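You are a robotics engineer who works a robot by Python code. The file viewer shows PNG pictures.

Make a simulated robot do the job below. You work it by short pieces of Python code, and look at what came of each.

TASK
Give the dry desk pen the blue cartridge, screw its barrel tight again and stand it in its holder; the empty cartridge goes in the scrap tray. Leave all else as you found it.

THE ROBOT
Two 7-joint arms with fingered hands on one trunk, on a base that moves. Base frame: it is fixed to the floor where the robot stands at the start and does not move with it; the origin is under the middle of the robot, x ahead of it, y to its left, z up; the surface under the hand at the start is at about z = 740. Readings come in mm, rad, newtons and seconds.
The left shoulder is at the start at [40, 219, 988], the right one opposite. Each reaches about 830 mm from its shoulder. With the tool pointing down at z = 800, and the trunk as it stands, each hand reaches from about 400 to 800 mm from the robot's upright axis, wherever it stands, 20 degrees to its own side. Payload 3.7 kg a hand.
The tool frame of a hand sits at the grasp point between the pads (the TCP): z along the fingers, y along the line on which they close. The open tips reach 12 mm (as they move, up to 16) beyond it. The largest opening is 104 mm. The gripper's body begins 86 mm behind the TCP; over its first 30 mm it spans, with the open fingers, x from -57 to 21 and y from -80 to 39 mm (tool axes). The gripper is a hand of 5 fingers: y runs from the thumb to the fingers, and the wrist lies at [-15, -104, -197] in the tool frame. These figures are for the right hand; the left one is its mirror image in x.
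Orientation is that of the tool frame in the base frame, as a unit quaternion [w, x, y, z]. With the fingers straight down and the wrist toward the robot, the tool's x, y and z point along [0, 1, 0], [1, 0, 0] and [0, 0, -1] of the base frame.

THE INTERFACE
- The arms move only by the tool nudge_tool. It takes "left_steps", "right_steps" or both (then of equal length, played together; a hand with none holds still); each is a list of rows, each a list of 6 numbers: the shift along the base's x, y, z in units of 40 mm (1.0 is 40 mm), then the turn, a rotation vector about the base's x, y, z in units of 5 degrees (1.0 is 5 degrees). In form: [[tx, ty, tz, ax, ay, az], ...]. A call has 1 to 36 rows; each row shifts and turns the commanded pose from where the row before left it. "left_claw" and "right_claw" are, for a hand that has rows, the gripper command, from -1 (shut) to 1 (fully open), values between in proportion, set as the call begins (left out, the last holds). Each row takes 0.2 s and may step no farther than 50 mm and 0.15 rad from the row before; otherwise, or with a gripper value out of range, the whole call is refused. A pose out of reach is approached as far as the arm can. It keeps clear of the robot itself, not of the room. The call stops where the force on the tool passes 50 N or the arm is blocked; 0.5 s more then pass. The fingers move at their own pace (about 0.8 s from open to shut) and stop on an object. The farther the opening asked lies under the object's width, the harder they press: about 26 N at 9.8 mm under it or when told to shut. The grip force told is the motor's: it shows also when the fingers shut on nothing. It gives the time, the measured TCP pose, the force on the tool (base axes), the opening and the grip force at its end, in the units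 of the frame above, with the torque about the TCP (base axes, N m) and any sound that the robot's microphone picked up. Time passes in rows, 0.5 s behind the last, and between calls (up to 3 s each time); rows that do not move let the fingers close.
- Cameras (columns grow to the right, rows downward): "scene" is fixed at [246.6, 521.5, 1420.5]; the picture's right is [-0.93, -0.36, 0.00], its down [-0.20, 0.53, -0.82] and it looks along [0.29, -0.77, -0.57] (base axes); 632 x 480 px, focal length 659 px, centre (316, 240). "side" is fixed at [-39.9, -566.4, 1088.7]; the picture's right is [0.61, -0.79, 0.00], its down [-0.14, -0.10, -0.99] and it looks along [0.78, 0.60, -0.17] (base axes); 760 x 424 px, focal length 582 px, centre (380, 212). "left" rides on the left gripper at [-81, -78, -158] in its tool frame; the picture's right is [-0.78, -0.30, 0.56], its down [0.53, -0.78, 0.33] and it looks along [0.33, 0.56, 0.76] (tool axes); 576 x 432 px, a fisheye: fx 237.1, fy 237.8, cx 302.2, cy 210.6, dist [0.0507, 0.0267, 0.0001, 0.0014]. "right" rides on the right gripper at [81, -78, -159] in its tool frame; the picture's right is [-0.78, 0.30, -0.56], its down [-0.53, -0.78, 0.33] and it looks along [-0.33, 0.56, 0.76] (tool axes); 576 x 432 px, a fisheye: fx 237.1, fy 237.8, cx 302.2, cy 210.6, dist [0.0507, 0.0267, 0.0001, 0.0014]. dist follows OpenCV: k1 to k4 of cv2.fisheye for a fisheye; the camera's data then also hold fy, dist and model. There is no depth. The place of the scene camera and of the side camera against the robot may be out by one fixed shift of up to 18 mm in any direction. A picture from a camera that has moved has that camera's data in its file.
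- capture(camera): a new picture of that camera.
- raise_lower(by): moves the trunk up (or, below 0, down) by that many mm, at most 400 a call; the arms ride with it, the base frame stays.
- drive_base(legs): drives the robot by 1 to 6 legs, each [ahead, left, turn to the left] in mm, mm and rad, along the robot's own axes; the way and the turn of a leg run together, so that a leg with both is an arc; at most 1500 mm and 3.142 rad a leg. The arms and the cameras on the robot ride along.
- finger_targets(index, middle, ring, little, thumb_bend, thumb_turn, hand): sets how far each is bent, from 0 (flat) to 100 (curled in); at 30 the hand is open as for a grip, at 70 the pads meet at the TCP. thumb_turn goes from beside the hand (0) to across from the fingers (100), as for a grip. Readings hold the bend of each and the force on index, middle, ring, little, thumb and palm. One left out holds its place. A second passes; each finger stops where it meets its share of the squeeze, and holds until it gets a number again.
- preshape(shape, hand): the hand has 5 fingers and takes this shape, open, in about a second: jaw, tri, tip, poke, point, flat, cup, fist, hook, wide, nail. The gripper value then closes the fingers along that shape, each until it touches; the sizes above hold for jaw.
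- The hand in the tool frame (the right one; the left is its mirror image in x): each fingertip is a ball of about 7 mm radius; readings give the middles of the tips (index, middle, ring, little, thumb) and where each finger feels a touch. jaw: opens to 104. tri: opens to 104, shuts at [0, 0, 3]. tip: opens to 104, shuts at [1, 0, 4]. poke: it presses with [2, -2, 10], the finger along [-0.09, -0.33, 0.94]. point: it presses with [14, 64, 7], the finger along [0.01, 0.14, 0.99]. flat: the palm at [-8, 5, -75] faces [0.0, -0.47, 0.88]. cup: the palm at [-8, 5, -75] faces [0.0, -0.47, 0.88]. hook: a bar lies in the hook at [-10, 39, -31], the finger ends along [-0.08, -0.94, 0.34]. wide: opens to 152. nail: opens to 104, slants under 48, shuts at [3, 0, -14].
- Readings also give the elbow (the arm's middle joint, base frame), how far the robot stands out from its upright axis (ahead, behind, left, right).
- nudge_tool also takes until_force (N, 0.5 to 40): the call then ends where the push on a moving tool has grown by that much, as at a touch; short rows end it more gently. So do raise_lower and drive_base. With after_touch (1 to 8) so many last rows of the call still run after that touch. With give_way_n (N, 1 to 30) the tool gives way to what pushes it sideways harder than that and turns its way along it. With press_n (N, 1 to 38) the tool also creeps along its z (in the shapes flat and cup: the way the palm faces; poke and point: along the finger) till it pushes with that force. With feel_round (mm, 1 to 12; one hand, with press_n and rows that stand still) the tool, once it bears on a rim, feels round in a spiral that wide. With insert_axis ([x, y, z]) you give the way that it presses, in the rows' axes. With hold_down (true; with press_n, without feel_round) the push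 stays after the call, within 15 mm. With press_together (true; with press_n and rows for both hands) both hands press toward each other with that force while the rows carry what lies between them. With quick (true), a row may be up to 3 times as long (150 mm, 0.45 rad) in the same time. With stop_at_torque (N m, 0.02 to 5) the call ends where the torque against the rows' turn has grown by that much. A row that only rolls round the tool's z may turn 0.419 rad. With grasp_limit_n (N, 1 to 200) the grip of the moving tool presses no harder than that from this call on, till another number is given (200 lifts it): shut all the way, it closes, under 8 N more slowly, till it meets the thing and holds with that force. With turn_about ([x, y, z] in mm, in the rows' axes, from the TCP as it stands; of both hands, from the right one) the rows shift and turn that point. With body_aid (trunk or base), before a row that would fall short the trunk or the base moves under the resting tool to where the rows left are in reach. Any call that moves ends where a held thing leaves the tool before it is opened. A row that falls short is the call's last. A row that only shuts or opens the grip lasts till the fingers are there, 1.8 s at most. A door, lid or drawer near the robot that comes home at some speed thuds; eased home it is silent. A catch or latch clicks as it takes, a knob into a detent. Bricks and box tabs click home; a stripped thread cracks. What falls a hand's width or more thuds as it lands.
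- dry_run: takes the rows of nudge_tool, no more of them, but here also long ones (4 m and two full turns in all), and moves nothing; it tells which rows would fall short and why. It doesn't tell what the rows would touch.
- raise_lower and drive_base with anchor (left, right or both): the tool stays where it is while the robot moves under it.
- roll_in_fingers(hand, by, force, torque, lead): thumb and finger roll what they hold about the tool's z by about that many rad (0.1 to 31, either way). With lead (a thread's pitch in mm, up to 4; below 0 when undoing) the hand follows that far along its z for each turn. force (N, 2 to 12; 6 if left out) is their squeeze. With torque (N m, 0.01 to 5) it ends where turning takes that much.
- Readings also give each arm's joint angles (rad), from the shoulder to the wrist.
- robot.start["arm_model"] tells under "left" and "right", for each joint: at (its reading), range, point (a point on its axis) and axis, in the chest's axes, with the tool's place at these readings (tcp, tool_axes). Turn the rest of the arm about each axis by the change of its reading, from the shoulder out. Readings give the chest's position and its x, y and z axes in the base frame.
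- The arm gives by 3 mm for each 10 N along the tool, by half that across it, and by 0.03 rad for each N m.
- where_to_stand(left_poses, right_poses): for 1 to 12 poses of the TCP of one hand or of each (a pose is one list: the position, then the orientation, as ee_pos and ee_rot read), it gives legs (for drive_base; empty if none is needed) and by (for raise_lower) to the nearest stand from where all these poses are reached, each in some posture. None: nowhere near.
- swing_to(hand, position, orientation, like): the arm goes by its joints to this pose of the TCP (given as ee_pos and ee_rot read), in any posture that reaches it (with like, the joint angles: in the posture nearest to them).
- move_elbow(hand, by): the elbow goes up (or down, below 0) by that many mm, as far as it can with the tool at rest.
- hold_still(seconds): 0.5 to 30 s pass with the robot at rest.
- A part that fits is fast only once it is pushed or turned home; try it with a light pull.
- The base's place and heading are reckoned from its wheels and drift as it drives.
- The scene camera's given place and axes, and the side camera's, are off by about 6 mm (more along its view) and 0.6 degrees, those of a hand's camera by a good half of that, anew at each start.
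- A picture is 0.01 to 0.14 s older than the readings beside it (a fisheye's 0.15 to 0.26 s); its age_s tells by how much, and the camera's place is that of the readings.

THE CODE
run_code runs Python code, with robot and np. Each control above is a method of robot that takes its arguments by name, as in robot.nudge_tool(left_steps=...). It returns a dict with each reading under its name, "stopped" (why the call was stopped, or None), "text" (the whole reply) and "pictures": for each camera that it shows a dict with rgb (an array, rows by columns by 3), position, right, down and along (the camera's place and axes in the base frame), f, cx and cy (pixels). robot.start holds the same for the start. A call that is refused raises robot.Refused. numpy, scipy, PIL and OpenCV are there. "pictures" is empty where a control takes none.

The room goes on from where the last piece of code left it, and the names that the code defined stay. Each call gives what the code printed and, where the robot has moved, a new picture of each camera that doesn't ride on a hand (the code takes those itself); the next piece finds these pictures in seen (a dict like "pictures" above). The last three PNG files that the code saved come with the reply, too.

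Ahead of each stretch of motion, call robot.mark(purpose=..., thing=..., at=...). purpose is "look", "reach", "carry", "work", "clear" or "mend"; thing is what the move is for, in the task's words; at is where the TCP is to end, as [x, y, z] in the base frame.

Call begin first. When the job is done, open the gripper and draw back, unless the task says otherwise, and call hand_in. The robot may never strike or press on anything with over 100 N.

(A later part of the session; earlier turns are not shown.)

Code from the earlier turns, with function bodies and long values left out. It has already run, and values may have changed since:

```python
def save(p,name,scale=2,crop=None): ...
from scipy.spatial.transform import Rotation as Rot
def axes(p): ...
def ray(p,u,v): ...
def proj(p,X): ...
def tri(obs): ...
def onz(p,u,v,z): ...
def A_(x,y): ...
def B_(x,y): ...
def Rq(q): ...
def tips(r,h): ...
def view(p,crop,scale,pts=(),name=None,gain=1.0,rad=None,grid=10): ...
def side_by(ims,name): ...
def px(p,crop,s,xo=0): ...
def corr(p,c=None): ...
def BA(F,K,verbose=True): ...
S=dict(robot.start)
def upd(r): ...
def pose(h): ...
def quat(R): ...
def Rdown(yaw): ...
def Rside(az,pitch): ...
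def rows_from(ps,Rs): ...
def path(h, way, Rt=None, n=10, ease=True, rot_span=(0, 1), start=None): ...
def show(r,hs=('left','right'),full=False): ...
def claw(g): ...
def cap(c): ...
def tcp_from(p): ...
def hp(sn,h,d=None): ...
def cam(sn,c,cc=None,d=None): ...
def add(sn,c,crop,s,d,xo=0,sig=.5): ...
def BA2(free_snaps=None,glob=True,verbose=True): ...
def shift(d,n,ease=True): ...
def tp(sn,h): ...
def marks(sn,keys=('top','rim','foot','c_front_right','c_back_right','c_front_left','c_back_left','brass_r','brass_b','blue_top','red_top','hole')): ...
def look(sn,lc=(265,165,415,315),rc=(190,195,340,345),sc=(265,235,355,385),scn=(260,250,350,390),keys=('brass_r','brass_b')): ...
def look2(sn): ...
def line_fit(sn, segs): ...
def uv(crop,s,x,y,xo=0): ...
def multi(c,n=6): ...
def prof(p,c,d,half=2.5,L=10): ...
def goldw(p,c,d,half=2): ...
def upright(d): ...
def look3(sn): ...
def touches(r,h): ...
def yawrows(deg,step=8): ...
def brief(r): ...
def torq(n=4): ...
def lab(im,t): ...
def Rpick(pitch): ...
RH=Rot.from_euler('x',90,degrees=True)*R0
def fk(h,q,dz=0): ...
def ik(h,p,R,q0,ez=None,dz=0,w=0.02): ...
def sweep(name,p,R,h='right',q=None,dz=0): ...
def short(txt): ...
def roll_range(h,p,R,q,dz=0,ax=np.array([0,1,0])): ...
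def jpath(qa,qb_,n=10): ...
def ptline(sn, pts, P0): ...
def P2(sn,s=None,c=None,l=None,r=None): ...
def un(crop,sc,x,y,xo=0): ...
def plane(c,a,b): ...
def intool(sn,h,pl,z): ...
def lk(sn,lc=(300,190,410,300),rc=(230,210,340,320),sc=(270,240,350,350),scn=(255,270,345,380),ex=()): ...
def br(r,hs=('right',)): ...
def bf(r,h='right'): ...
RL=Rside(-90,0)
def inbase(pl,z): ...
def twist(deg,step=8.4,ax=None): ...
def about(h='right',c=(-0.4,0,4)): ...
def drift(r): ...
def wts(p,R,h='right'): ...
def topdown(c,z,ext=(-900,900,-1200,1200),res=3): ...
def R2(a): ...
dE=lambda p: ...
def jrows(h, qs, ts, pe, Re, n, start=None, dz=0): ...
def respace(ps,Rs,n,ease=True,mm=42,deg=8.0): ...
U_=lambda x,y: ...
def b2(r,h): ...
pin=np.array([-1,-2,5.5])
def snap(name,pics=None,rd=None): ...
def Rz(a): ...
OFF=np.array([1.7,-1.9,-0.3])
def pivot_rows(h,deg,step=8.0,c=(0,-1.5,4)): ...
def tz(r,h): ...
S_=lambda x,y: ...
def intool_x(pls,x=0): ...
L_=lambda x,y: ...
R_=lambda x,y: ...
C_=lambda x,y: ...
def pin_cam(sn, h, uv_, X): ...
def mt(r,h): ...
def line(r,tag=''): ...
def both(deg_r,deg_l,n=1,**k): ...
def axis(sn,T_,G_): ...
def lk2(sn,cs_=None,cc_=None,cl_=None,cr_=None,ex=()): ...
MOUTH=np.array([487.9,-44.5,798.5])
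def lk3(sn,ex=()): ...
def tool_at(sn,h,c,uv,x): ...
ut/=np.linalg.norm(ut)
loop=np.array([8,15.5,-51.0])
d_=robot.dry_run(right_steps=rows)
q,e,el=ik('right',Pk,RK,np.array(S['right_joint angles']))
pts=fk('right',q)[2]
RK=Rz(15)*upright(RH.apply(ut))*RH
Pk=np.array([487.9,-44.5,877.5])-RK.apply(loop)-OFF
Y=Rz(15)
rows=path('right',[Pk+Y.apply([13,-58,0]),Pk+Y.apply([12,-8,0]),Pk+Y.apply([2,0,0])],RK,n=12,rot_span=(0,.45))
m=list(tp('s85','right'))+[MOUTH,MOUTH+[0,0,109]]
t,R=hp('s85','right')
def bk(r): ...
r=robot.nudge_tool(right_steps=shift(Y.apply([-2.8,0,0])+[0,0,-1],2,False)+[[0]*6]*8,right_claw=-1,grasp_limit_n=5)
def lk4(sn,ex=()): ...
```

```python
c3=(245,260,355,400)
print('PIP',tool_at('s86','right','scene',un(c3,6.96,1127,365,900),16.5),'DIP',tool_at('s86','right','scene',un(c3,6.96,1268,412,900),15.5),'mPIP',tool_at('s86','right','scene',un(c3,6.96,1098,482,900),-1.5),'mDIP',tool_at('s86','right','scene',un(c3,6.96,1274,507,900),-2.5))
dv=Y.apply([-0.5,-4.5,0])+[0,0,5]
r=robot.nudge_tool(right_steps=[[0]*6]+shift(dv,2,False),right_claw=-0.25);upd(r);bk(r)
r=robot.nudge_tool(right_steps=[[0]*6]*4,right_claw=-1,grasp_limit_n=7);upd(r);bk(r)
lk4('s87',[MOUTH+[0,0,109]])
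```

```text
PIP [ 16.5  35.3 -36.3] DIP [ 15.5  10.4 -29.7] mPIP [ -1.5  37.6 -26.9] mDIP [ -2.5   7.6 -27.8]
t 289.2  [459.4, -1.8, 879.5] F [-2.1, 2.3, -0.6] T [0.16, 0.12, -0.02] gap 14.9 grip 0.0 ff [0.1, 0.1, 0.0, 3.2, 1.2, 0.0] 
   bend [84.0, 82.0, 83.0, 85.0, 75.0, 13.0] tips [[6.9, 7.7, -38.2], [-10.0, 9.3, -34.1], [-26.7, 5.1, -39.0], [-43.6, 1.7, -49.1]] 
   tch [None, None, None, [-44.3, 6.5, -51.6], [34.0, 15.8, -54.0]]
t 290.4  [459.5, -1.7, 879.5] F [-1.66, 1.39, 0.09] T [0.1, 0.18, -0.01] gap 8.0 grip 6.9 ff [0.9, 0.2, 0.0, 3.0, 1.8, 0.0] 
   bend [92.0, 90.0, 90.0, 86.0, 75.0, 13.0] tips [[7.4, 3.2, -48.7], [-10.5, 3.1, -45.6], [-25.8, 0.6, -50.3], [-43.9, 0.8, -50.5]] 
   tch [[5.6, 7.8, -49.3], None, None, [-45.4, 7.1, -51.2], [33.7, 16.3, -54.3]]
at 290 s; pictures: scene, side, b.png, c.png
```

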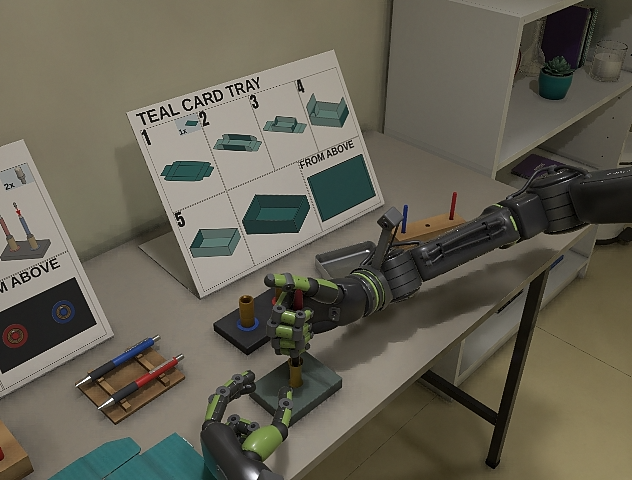

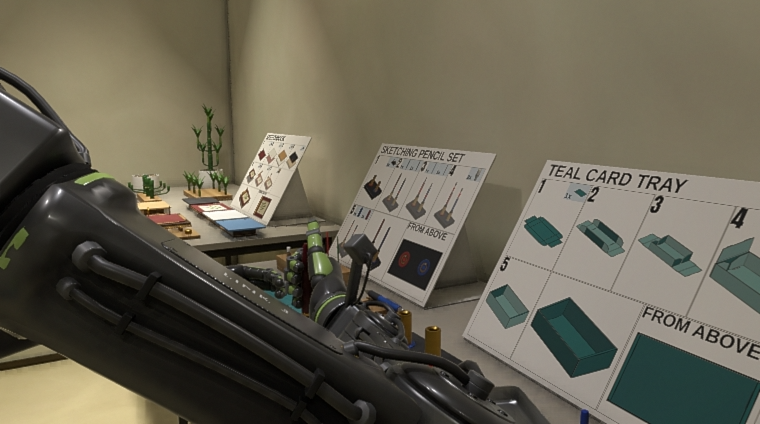

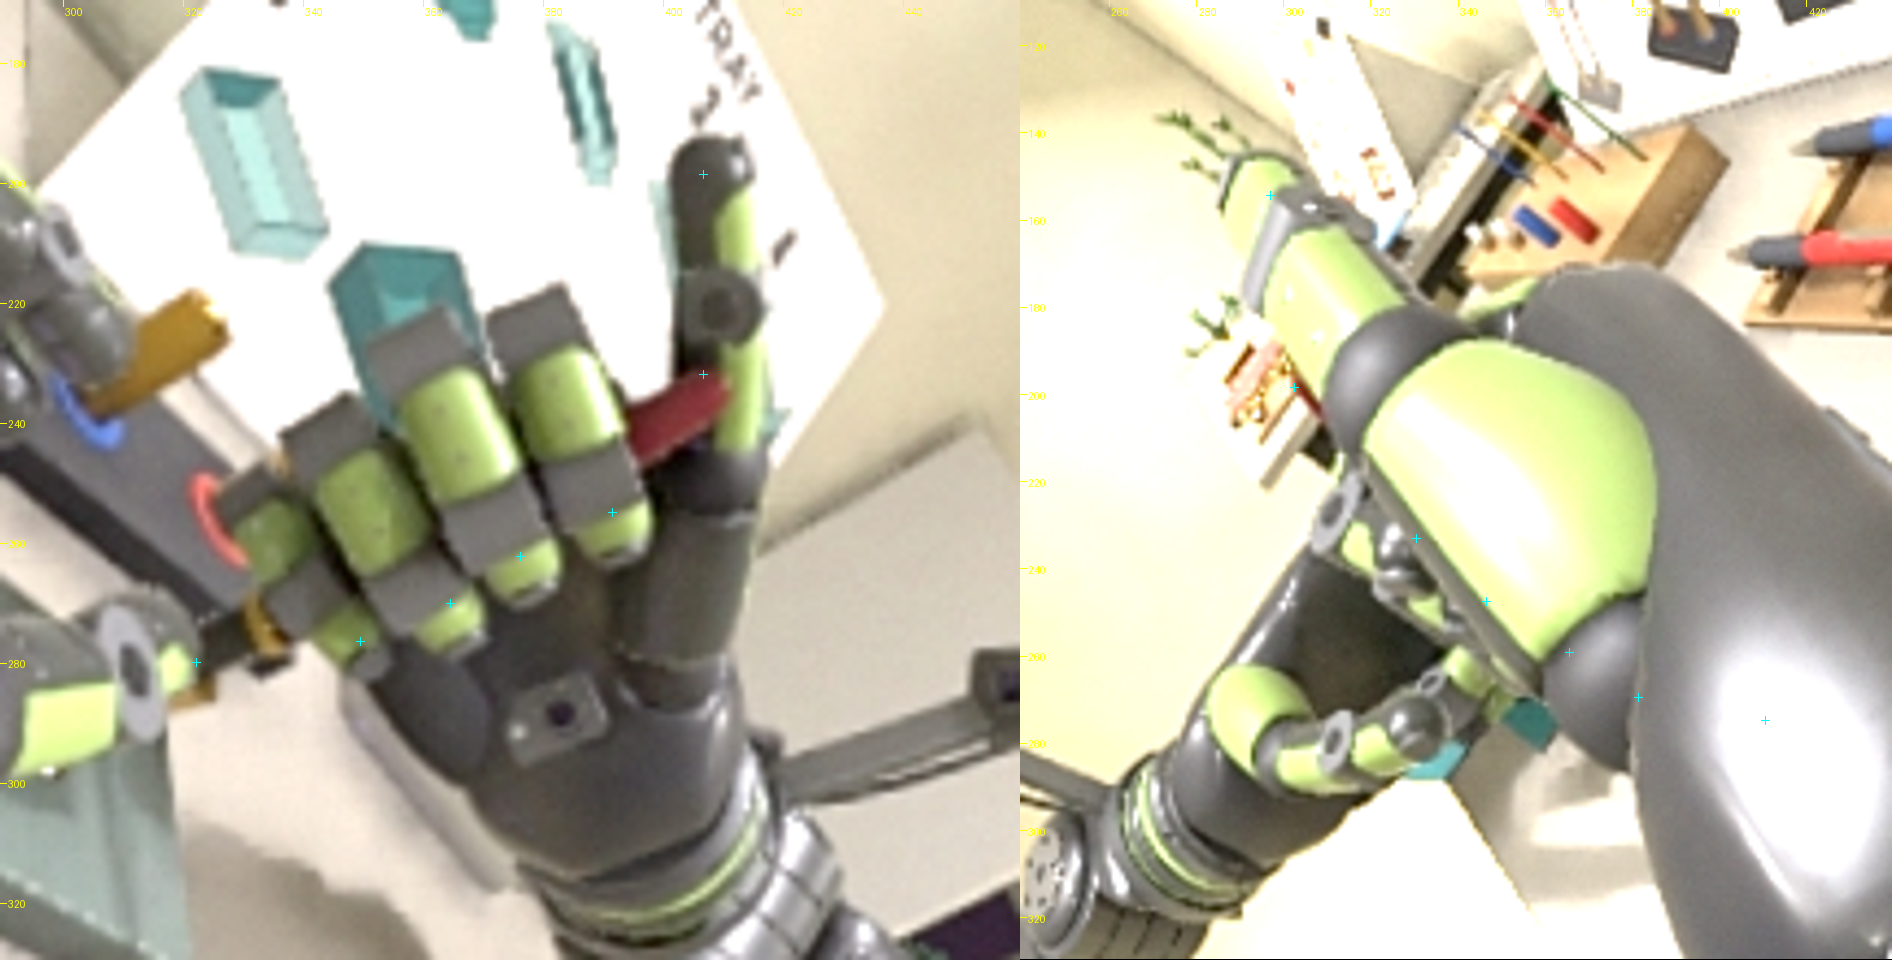

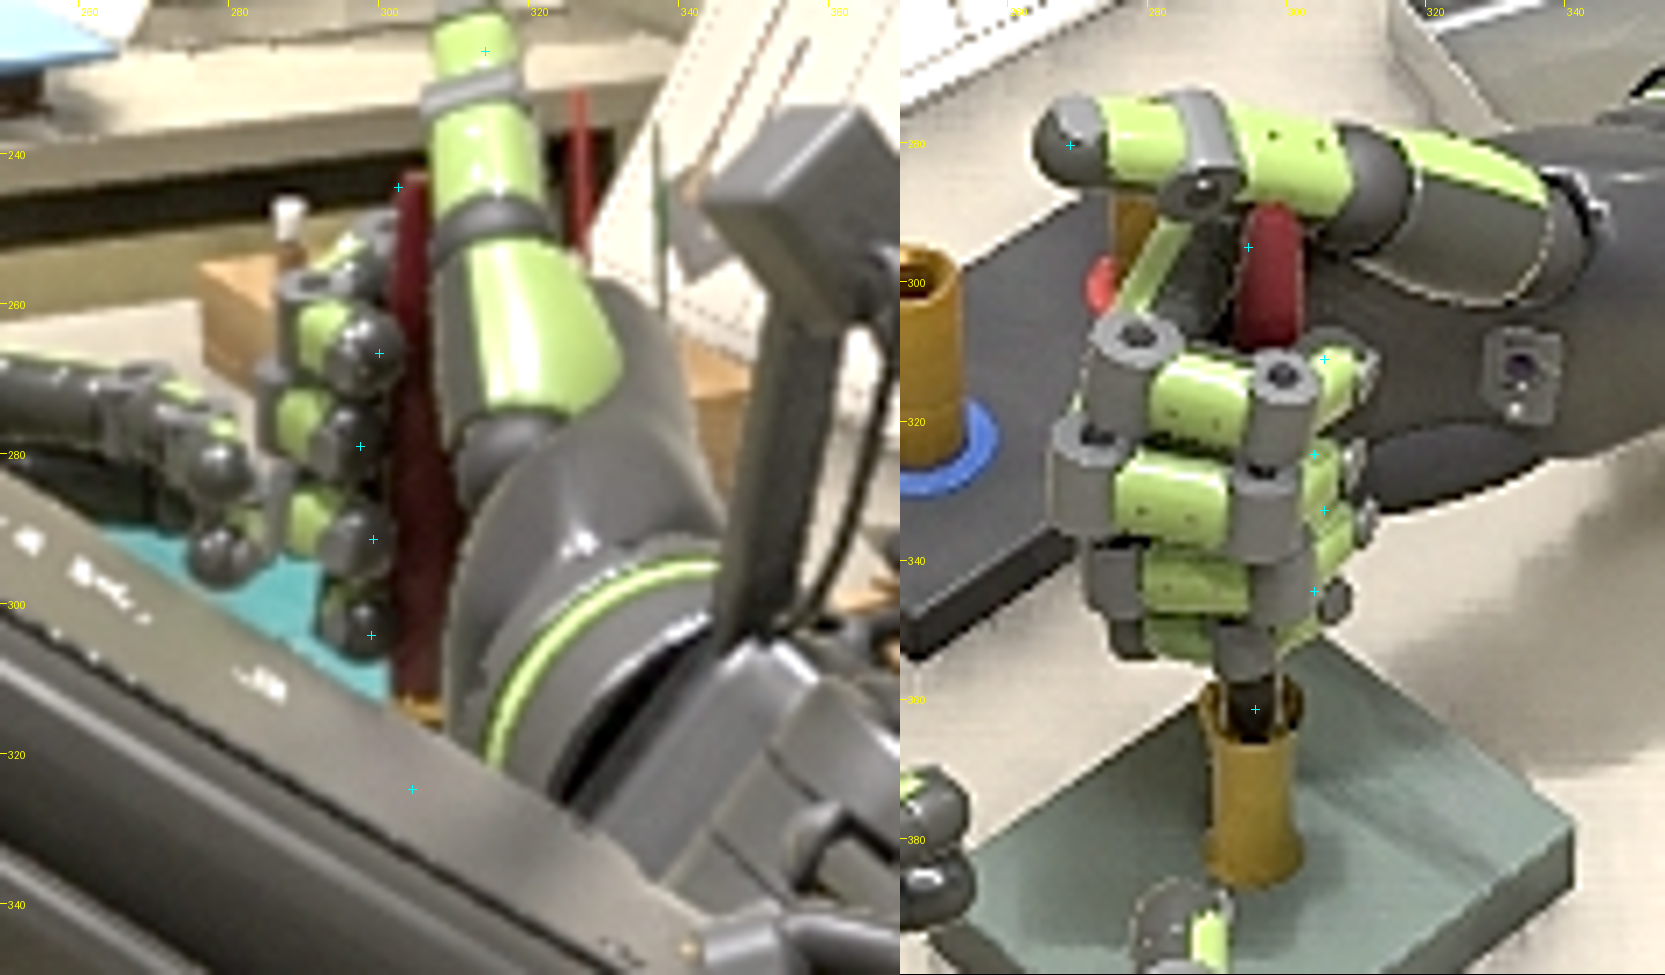

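```python
robot.mark(purpose='carry',thing='desk pen (raise it to free the section)',at=[458,0,904])
r=robot.nudge_tool(right_steps=shift([-1.0,1.0,24],7),grasp_limit_n=12);upd(r);bk(r)
lk4('s88',[MOUTH+[0,0,35]])
```

```text
t 292.3  [456.8, -0.9, 904.1] F [-0.1, -0.9, 0.3] T [0.02, 0.0, 0.01] gap 5.5 grip 12.1 ff [0.5, 0.7, 0.1, 0.6, 0.7, 0.0] 
   bend [95.0, 93.0, 93.0, 86.0, 75.0, 14.0] tips [[6.9, 2.3, -52.4], [-10.2, 2.1, -48.9], [-26.7, -0.5, -53.9], [-43.9, 0.8, -50.5]] 
   tch [[5.5, 7.8, -51.8], [-10.2, 7.7, -52.0], None, [-49.5, 19.2, -61.8], [32.4, 16.1, -52.8]]
at 292 s; pictures: scene, side, b.png, c.png
```

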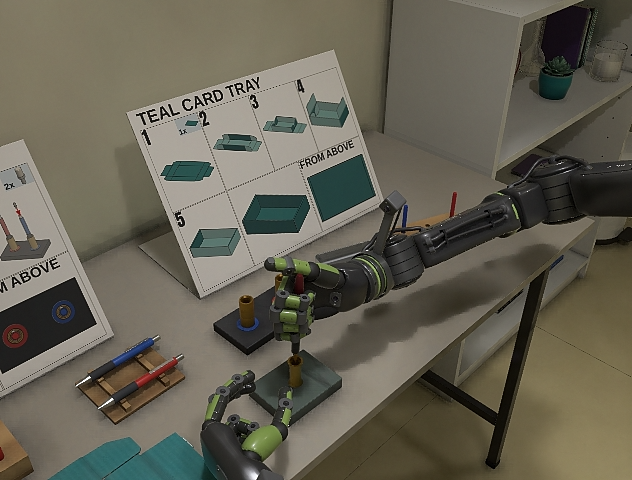

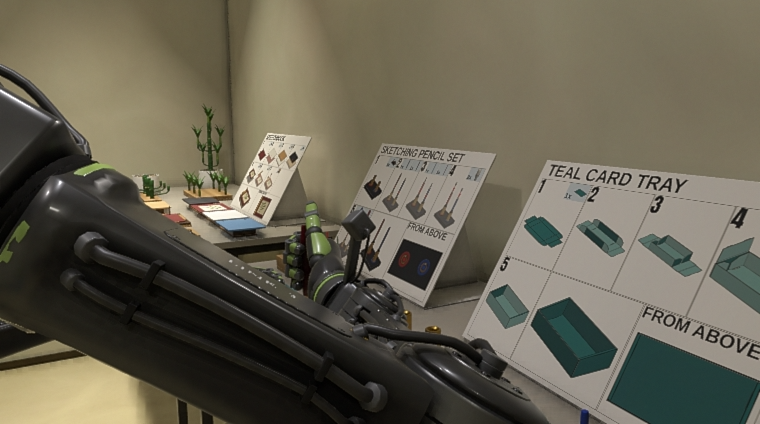

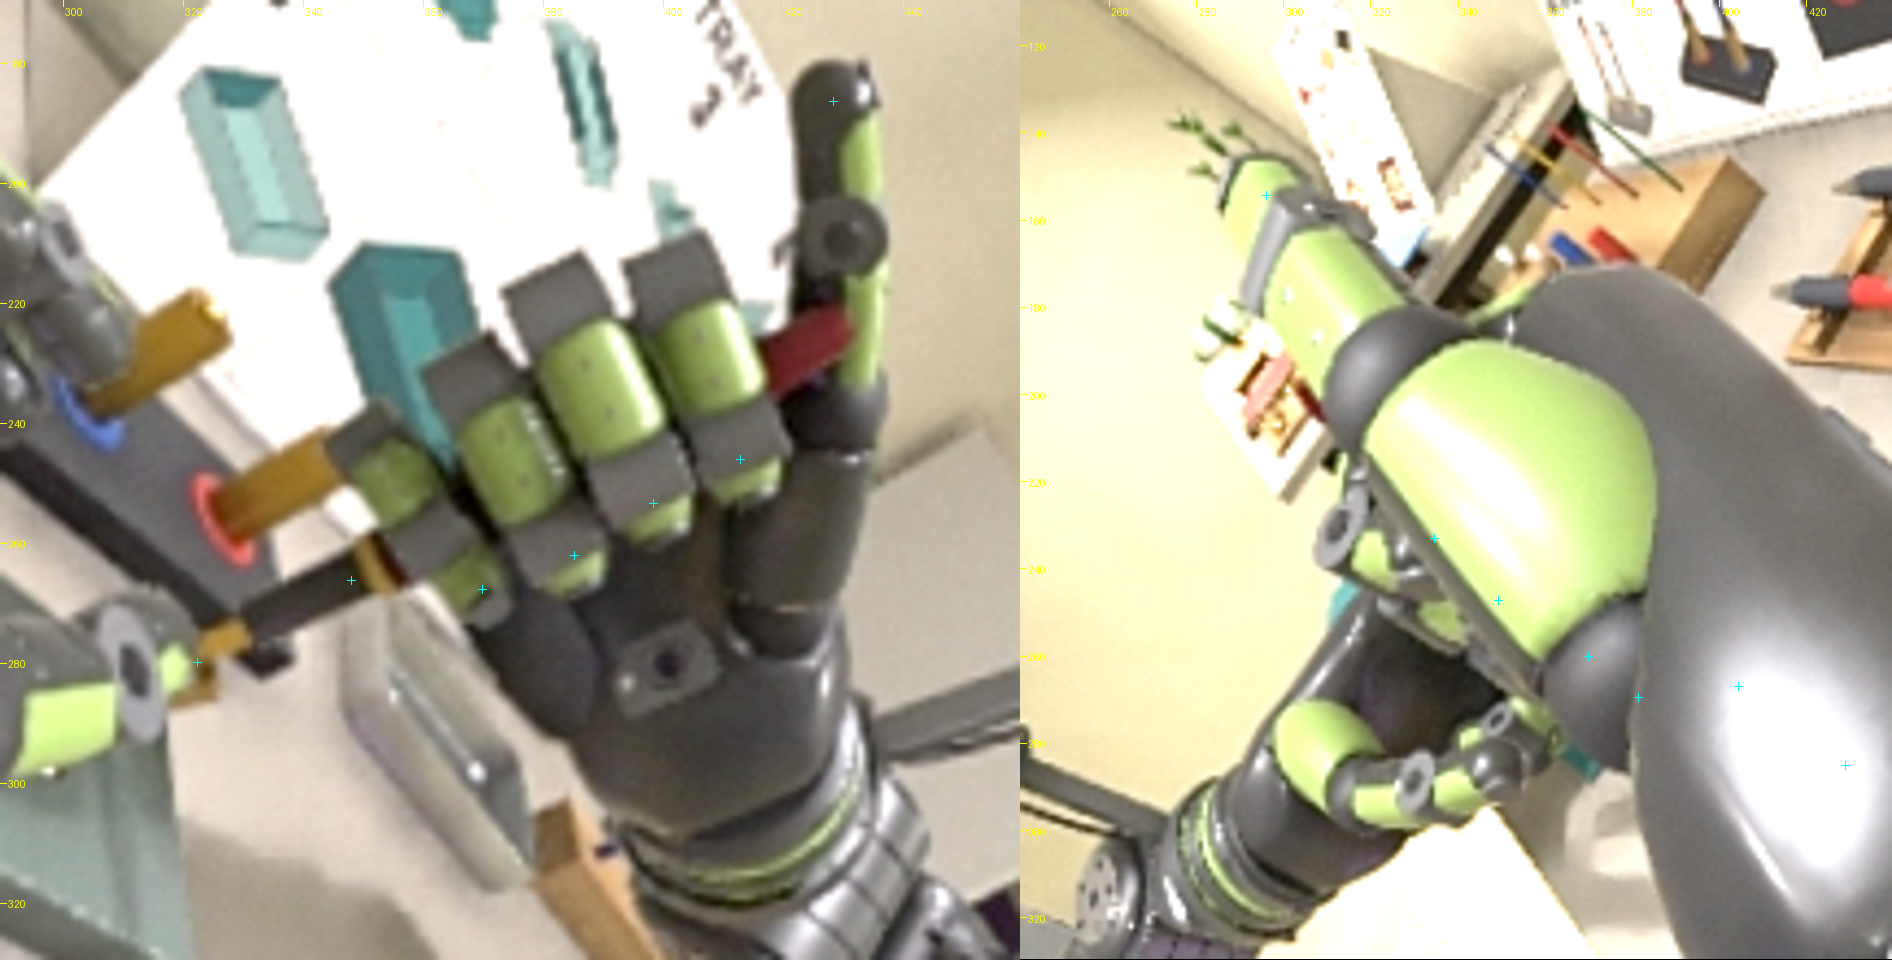

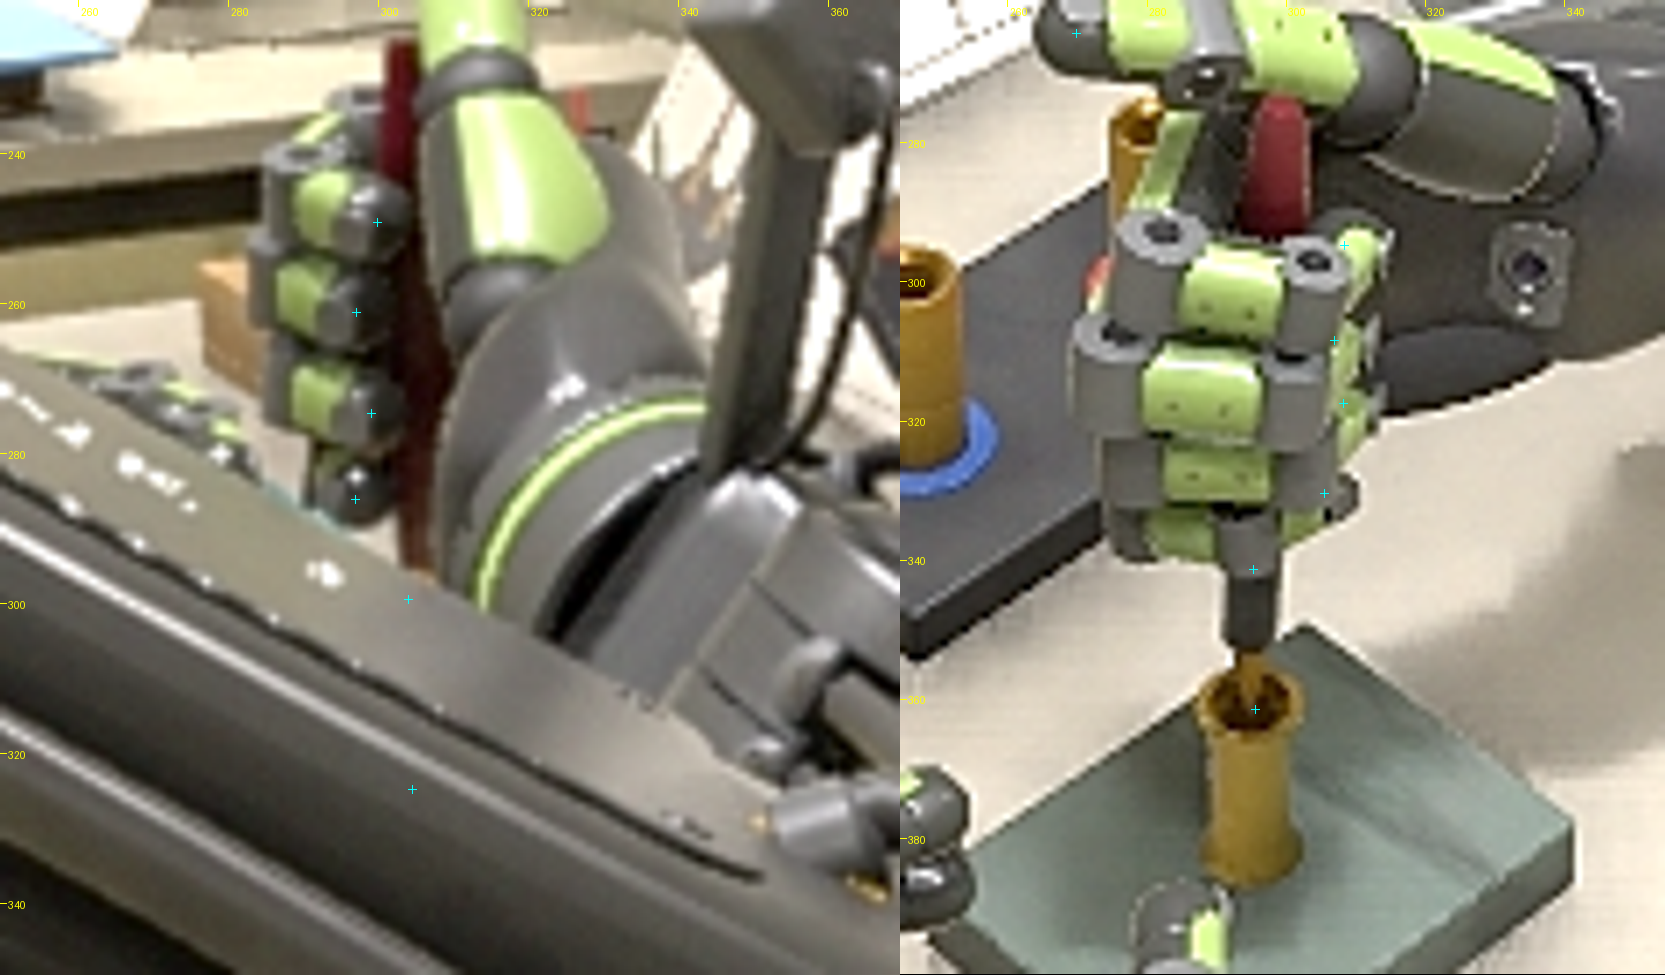

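```python
r=robot.nudge_tool(right_steps=shift([0,0,-7],3,False)+[[0]*6]*2,right_claw=-1,grasp_limit_n=200);upd(r);bk(r)
lk4('s89',[MOUTH+[0,0,35]])
```

```text
t 293.9  [456.6, -0.3, 897.1] F [-0.6, 1.15, 0.41] T [0.13, 0.04, 0.0] gap 2.6 grip 26.8 ff [3.2, 1.4, 2.3, 2.4, 2.4, 0.0] 
   bend [100.0, 100.0, 98.0, 88.0, 75.0, 14.0] tips [[8.2, 1.5, -58.7], [-9.6, -0.2, -58.1], [-27.7, -0.8, -60.3], [-43.8, 0.6, -53.8]] 
   tch [[9.0, 18.7, -52.9], [-9.9, 5.5, -57.0], [-28.8, 19.0, -57.1], [-43.5, 6.0, -54.9], [32.5, 14.0, -56.0]]
at 294 s; pictures: scene, side, b.png, c.png
```

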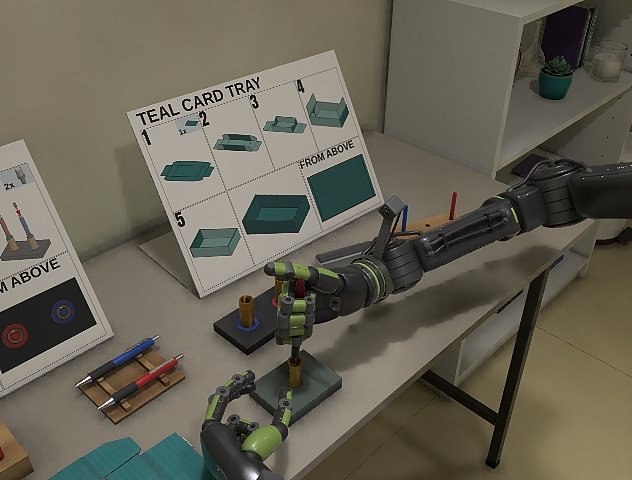

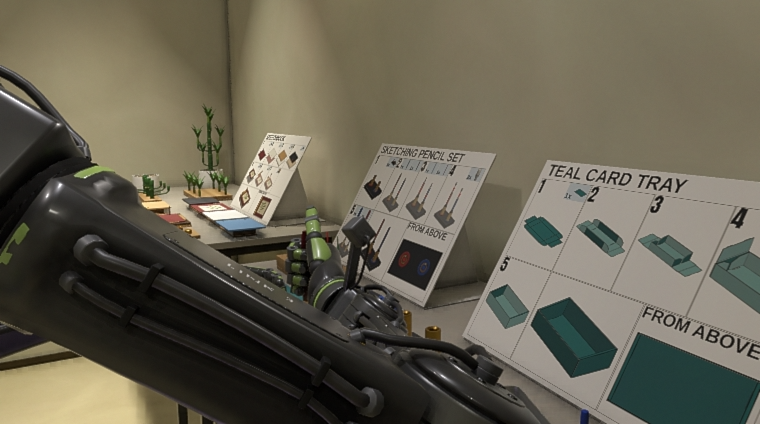

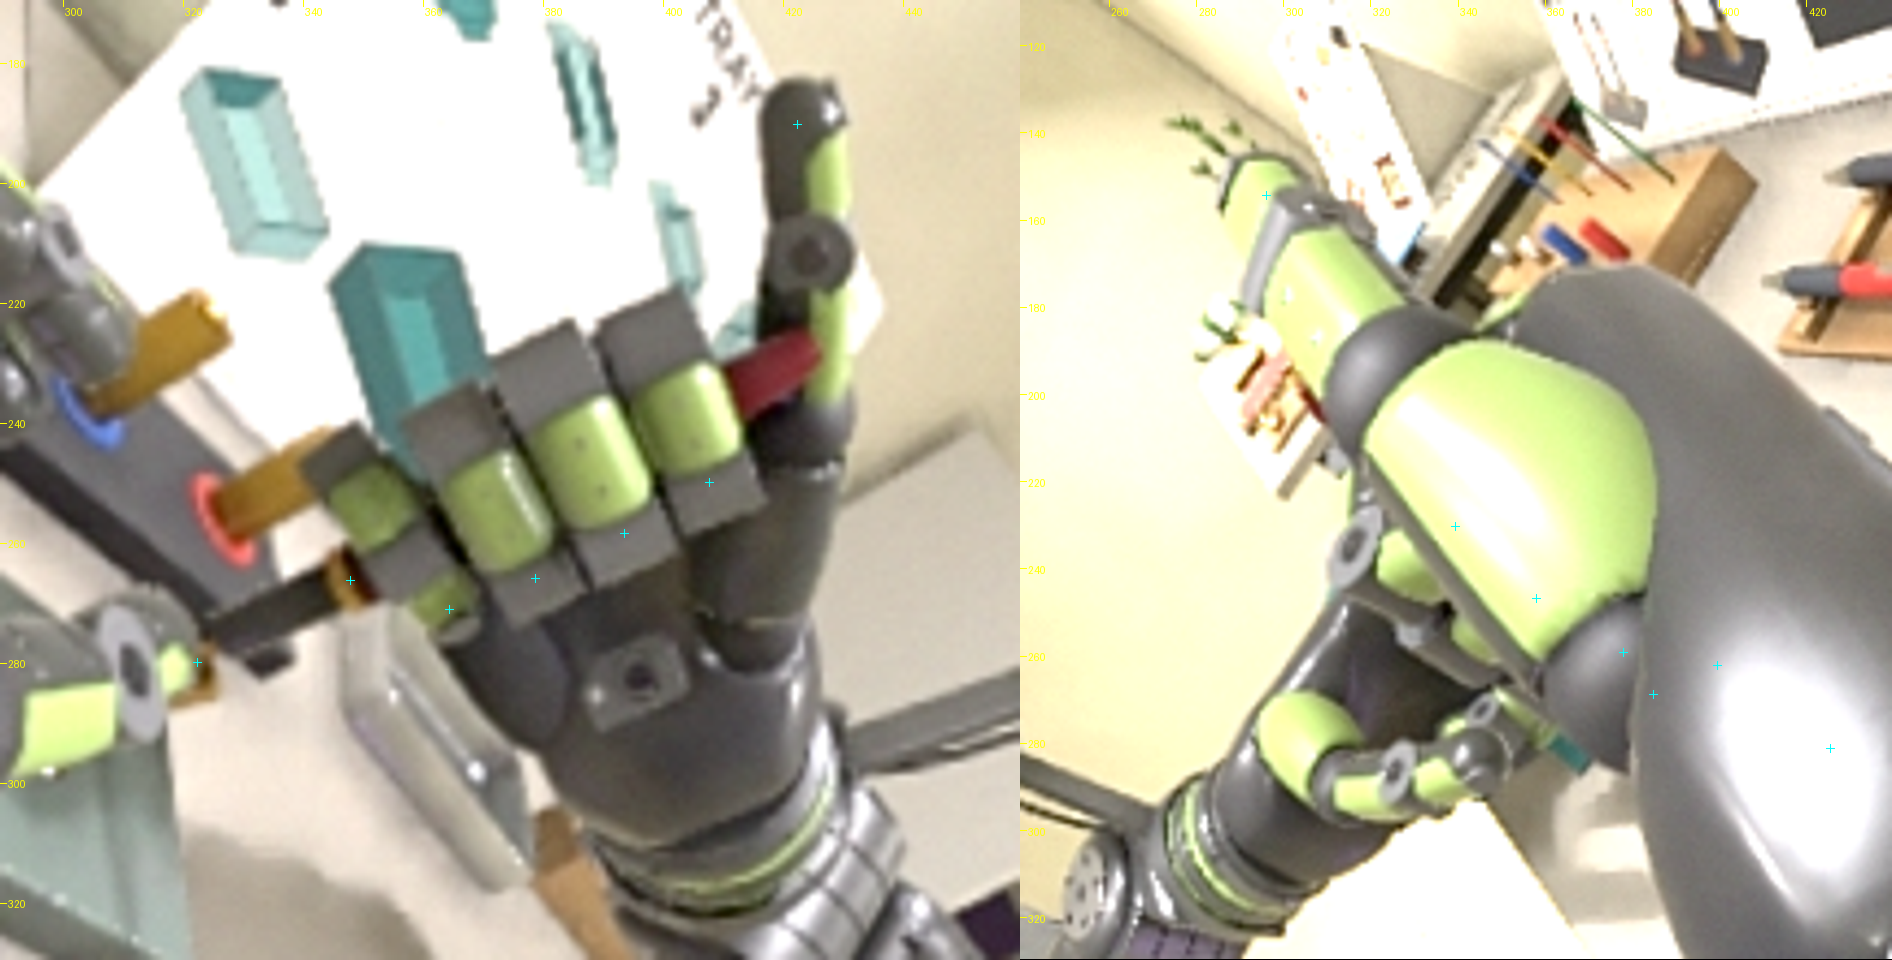

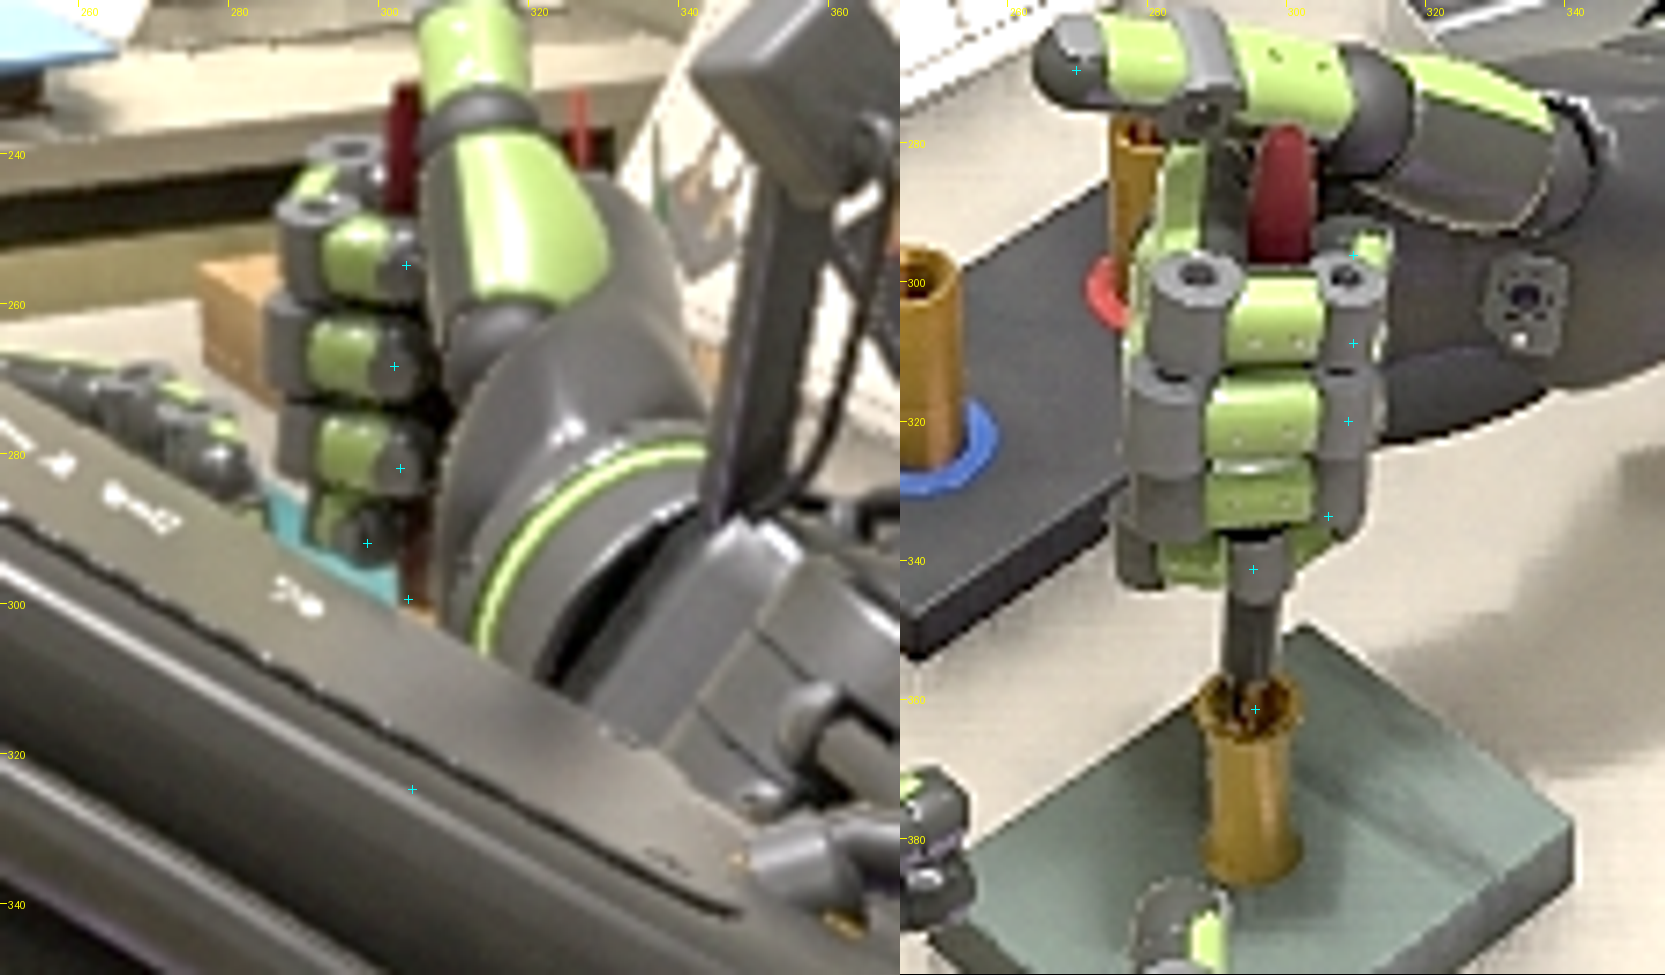

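```python
cl4=(290,170,460,330);cs4=(250,220,370,350);cc4=(245,260,355,400)
top=P2('s89',s=un(cs4,7.5,407,90),c=un(cc4,6.96,1291,132,900),l=un(cl4,6,812,346))
se=P2('s89',c=un(cc4,6.96,1248,672,900),l=un(cl4,6,210,630))
print(top,se)
pl=[plane(cam('s89','left'),un(cl4,6,812,346),un(cl4,6,210,630)),plane(cam('s89','scene'),un(cc4,6.96,1290,140,900),un(cc4,6.96,1248,672,900)),plane(cam('s89','side'),un(cs4,7.5,407,90),un(cs4,7.5,430,600))]
for z in(930,880,834,807,790):print(z,inbase(pl,z),inbase(pl[:2],z)[0])
print(pin if 'pin' in globals() else '')
print('mouth',onz(cam('s89','scene'),*un(cc4,6.96,1249,708,900),798.3))
o,d_=ray(cam('s89','left'),*un(cl4,6,347,577));print('ring ray',[(o+d_*(y-o[1])/d_[1]).round(1) for y in(-45,-48,-51)])
t,R=hp('s89','right');print(t,[(t+R.apply(x)).round(1) for x in[(9,12.7,-54),(-44,12.3,-56.5)]])
```

```text
(array([483.6, -52.3, 926.7]), [0.8, 1.0, 0.9]) (array([493.3, -50.8, 800.7]), [1.2, 1.2])
930 (array([483.3, -51.5]), array([-0.6,  0.6, -0. ])) [492.1 -78.8]
880 (array([486.7, -49.7]), array([-0.9,  0.9, -0. ])) [499.8 -90.6]
834 (array([489.8, -48. ]), array([-1.1,  1.1, -0.1])) [ 506.9 -101.5]
807 (array([491.6, -47.1]), array([-1.3,  1.3, -0.1])) [ 511.1 -107.9]
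790 (array([492.8, -46.4]), array([-1.4,  1.4, -0.1])) [ 513.8 -112. ]
[-1.  -2.   5.5]
mouth [489.3 -44.7 798.3]
ring ray [array([488.9, -45. , 833. ]), array([489.9, -48. , 832. ]), array([490.8, -51. , 831. ])]
[458.3  -2.2 896.8] [array([484.1, -52. , 900.7]), array([487. , -47.6, 847.9])]
at 294 s; pictures: none, as the robot has not moved
```

```python
MOUTH=np.array([489.3,-44.7,798.5])
def upright_rows(sn,h,u,P0,P1,n):
    t,R=hp(sn,h);u=np.array(u,float)/np.linalg.norm(u);rv=upright(u).as_rotvec();ps=[];Rs=[]
    P0=np.array(P0,float);P1=np.array(P1,float)
    for s in np.linspace(0,1,n+1):
        e=0.4*s+0.6*(3*s*s-2*s**3);Qs=Rot.from_rotvec(rv*e)
        ps.append(P0+(P1-P0)*e+Qs.apply(t-P0));Rs.append(Qs*R)
    return rows_from(np.array(ps),Rs)
robot.mark(purpose='reach',thing='desk pen section (to hold it against the twist)',at=[488.4,-40.4,817])
rr=upright_rows('s89','right',(-0.064,-0.044,0.997),(492.4,-45.5,787),(489.3,-44.7,788),4)+[[0]*6]*5
ll=path('left',[np.array([488.4,0,817.5]),np.array([488.4,-40.4,817])],RL,n=9)
r=robot.nudge_tool(right_steps=rr,left_steps=ll,left_claw=claw(24));upd(r);br(r,('left',));bk(r)
snap('s90');m=list(tp('s90','left')[[0,1,4]])+[MOUTH,MOUTH+[0,0,34.5]]
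side_by([view(cam('s90','left'),(270,190,400,310),8.25,m,gain=2.2,grid=20),view(cam('s90','scene'),(260,300,330,385),11.65,m,gain=1.8,grid=20)],'b.png')
```

```text
t 296.3 
   l [488.1, -41.6, 816.8] F [0.2, -0.9, -0.5] T [0.0, -0.01, -0.01] ff [0.0, 0.1, 0.1] tips [[-9.1, 18.4, 3.7], [9.2, 18.8, 4.1], [-0.3, -19.8, 3.1]] tch []
t 296.3  [461.1, 6.0, 898.9] F [0.6, 0.9, 0.4] T [0.1, -0.01, 0.07] gap 1.2 grip 25.9 ff [5.5, 3.8, 3.9, 5.6, 4.0, 0.0] 
   bend [100.0, 100.0, 100.0, 92.0, 75.0, 13.0] tips [[8.3, -0.7, -64.9], [-9.6, -2.6, -67.2], [-28.0, -3.0, -66.1], [-43.8, -2.1, -59.1]] 
   tch [[6.5, 1.5, -60.3], [-9.6, 14.6, -55.7], [-29.0, 15.8, -58.3], [-42.9, 3.5, -57.7], [31.6, 9.9, -58.2]]
at 296 s; pictures: scene, side, b.png
```

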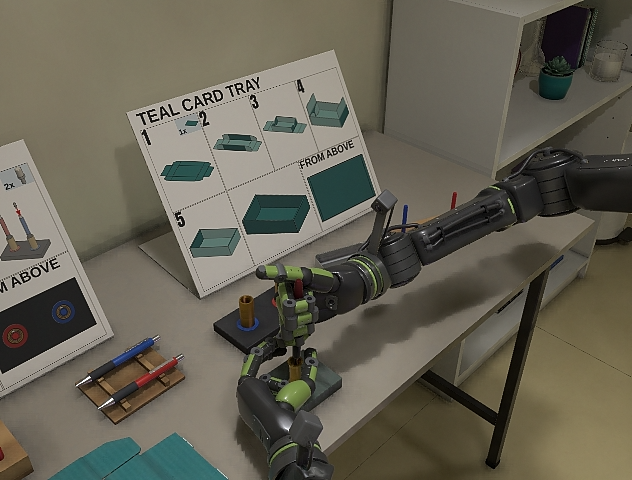

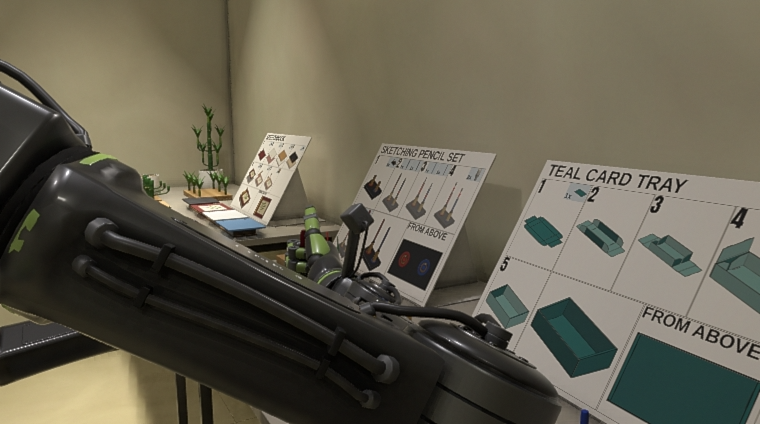

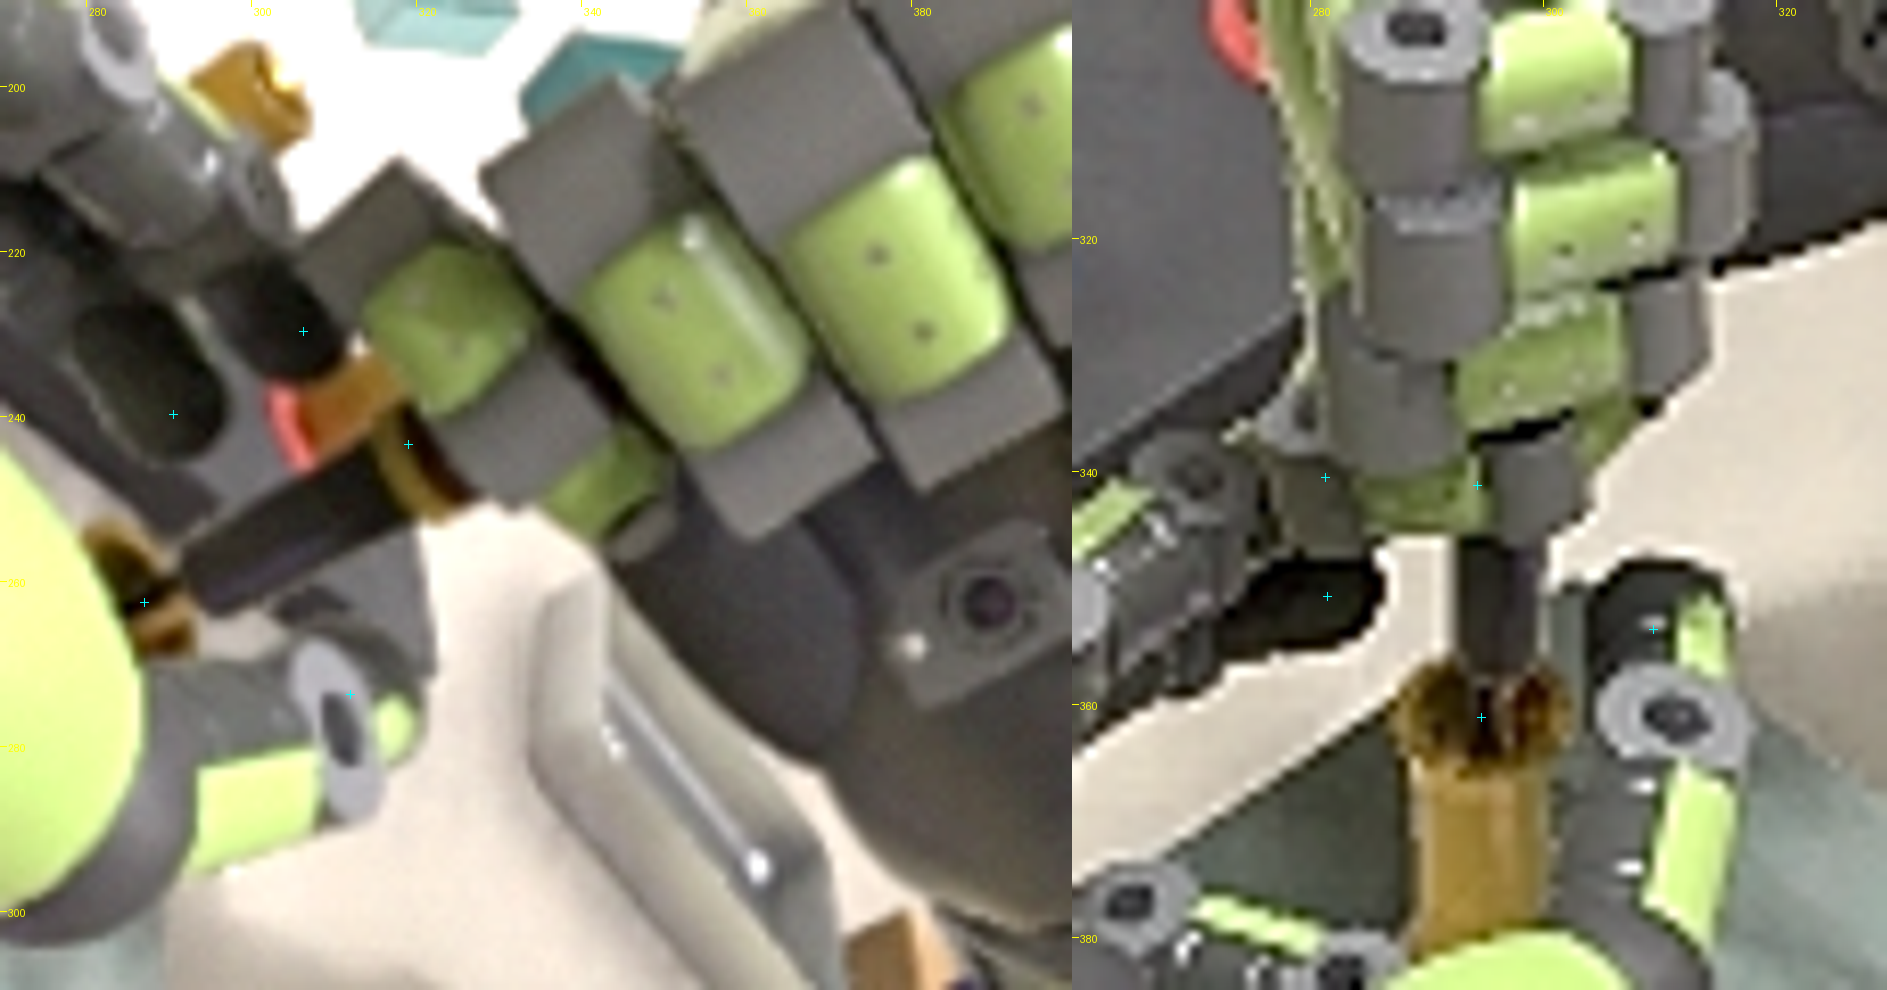

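```python
r=robot.nudge_tool(left_steps=shift([-0.6,0,0.3],1,False)+[[0]*6]*3,left_claw=-1,grasp_limit_n=7);upd(r);br(r,('left',));bk(r);print(mt(r,'left'))
snap('s91');m=list(tp('s91','left')[[0,1,4]])+[MOUTH,MOUTH+[0,0,34.5]]
side_by([view(cam('s91','left'),(270,190,400,310),8.25,m,gain=2.2,grid=20),view(cam('s91','scene'),(260,300,330,385),11.65,m,gain=1.8,grid=20)],'b.png')
```

```text
t 298.2 
   l [486.7, -42.6, 818.0] F [-0.77, -0.6, 0.29] T [-0.02, 0.03, 0.01] ff [3.6, 2.5, 7.1] tips [[-9.4, 10.4, 4.6], [8.5, 9.6, 4.6], [0.0, -11.2, 3.7]] tch [[-9.1, 4.5, 4.1], [9.1, 3.5, 3.7], [0.1, -6.2, 3.2]]
t 298.2  [461.3, 6.3, 899.0] F [1.84, 2.86, 0.26] T [0.29, -0.17, 0.11] gap 0.9 grip 26.0 ff [5.8, 2.3, 6.1, 7.0, 3.5, 0.0] 
   bend [100.0, 100.0, 100.0, 94.0, 75.0, 13.0] tips [[8.3, -0.7, -64.9], [-9.6, -2.6, -67.2], [-26.9, -2.7, -67.7], [-42.5, -3.9, -60.6]] 
   tch [[6.2, 2.3, -59.6], [-10.3, 13.7, -56.9], [-28.7, 14.9, -57.9], [-48.2, 15.4, -63.0], [30.7, 9.4, -58.3]]
3.55
at 298 s; pictures: scene, side, b.png
```

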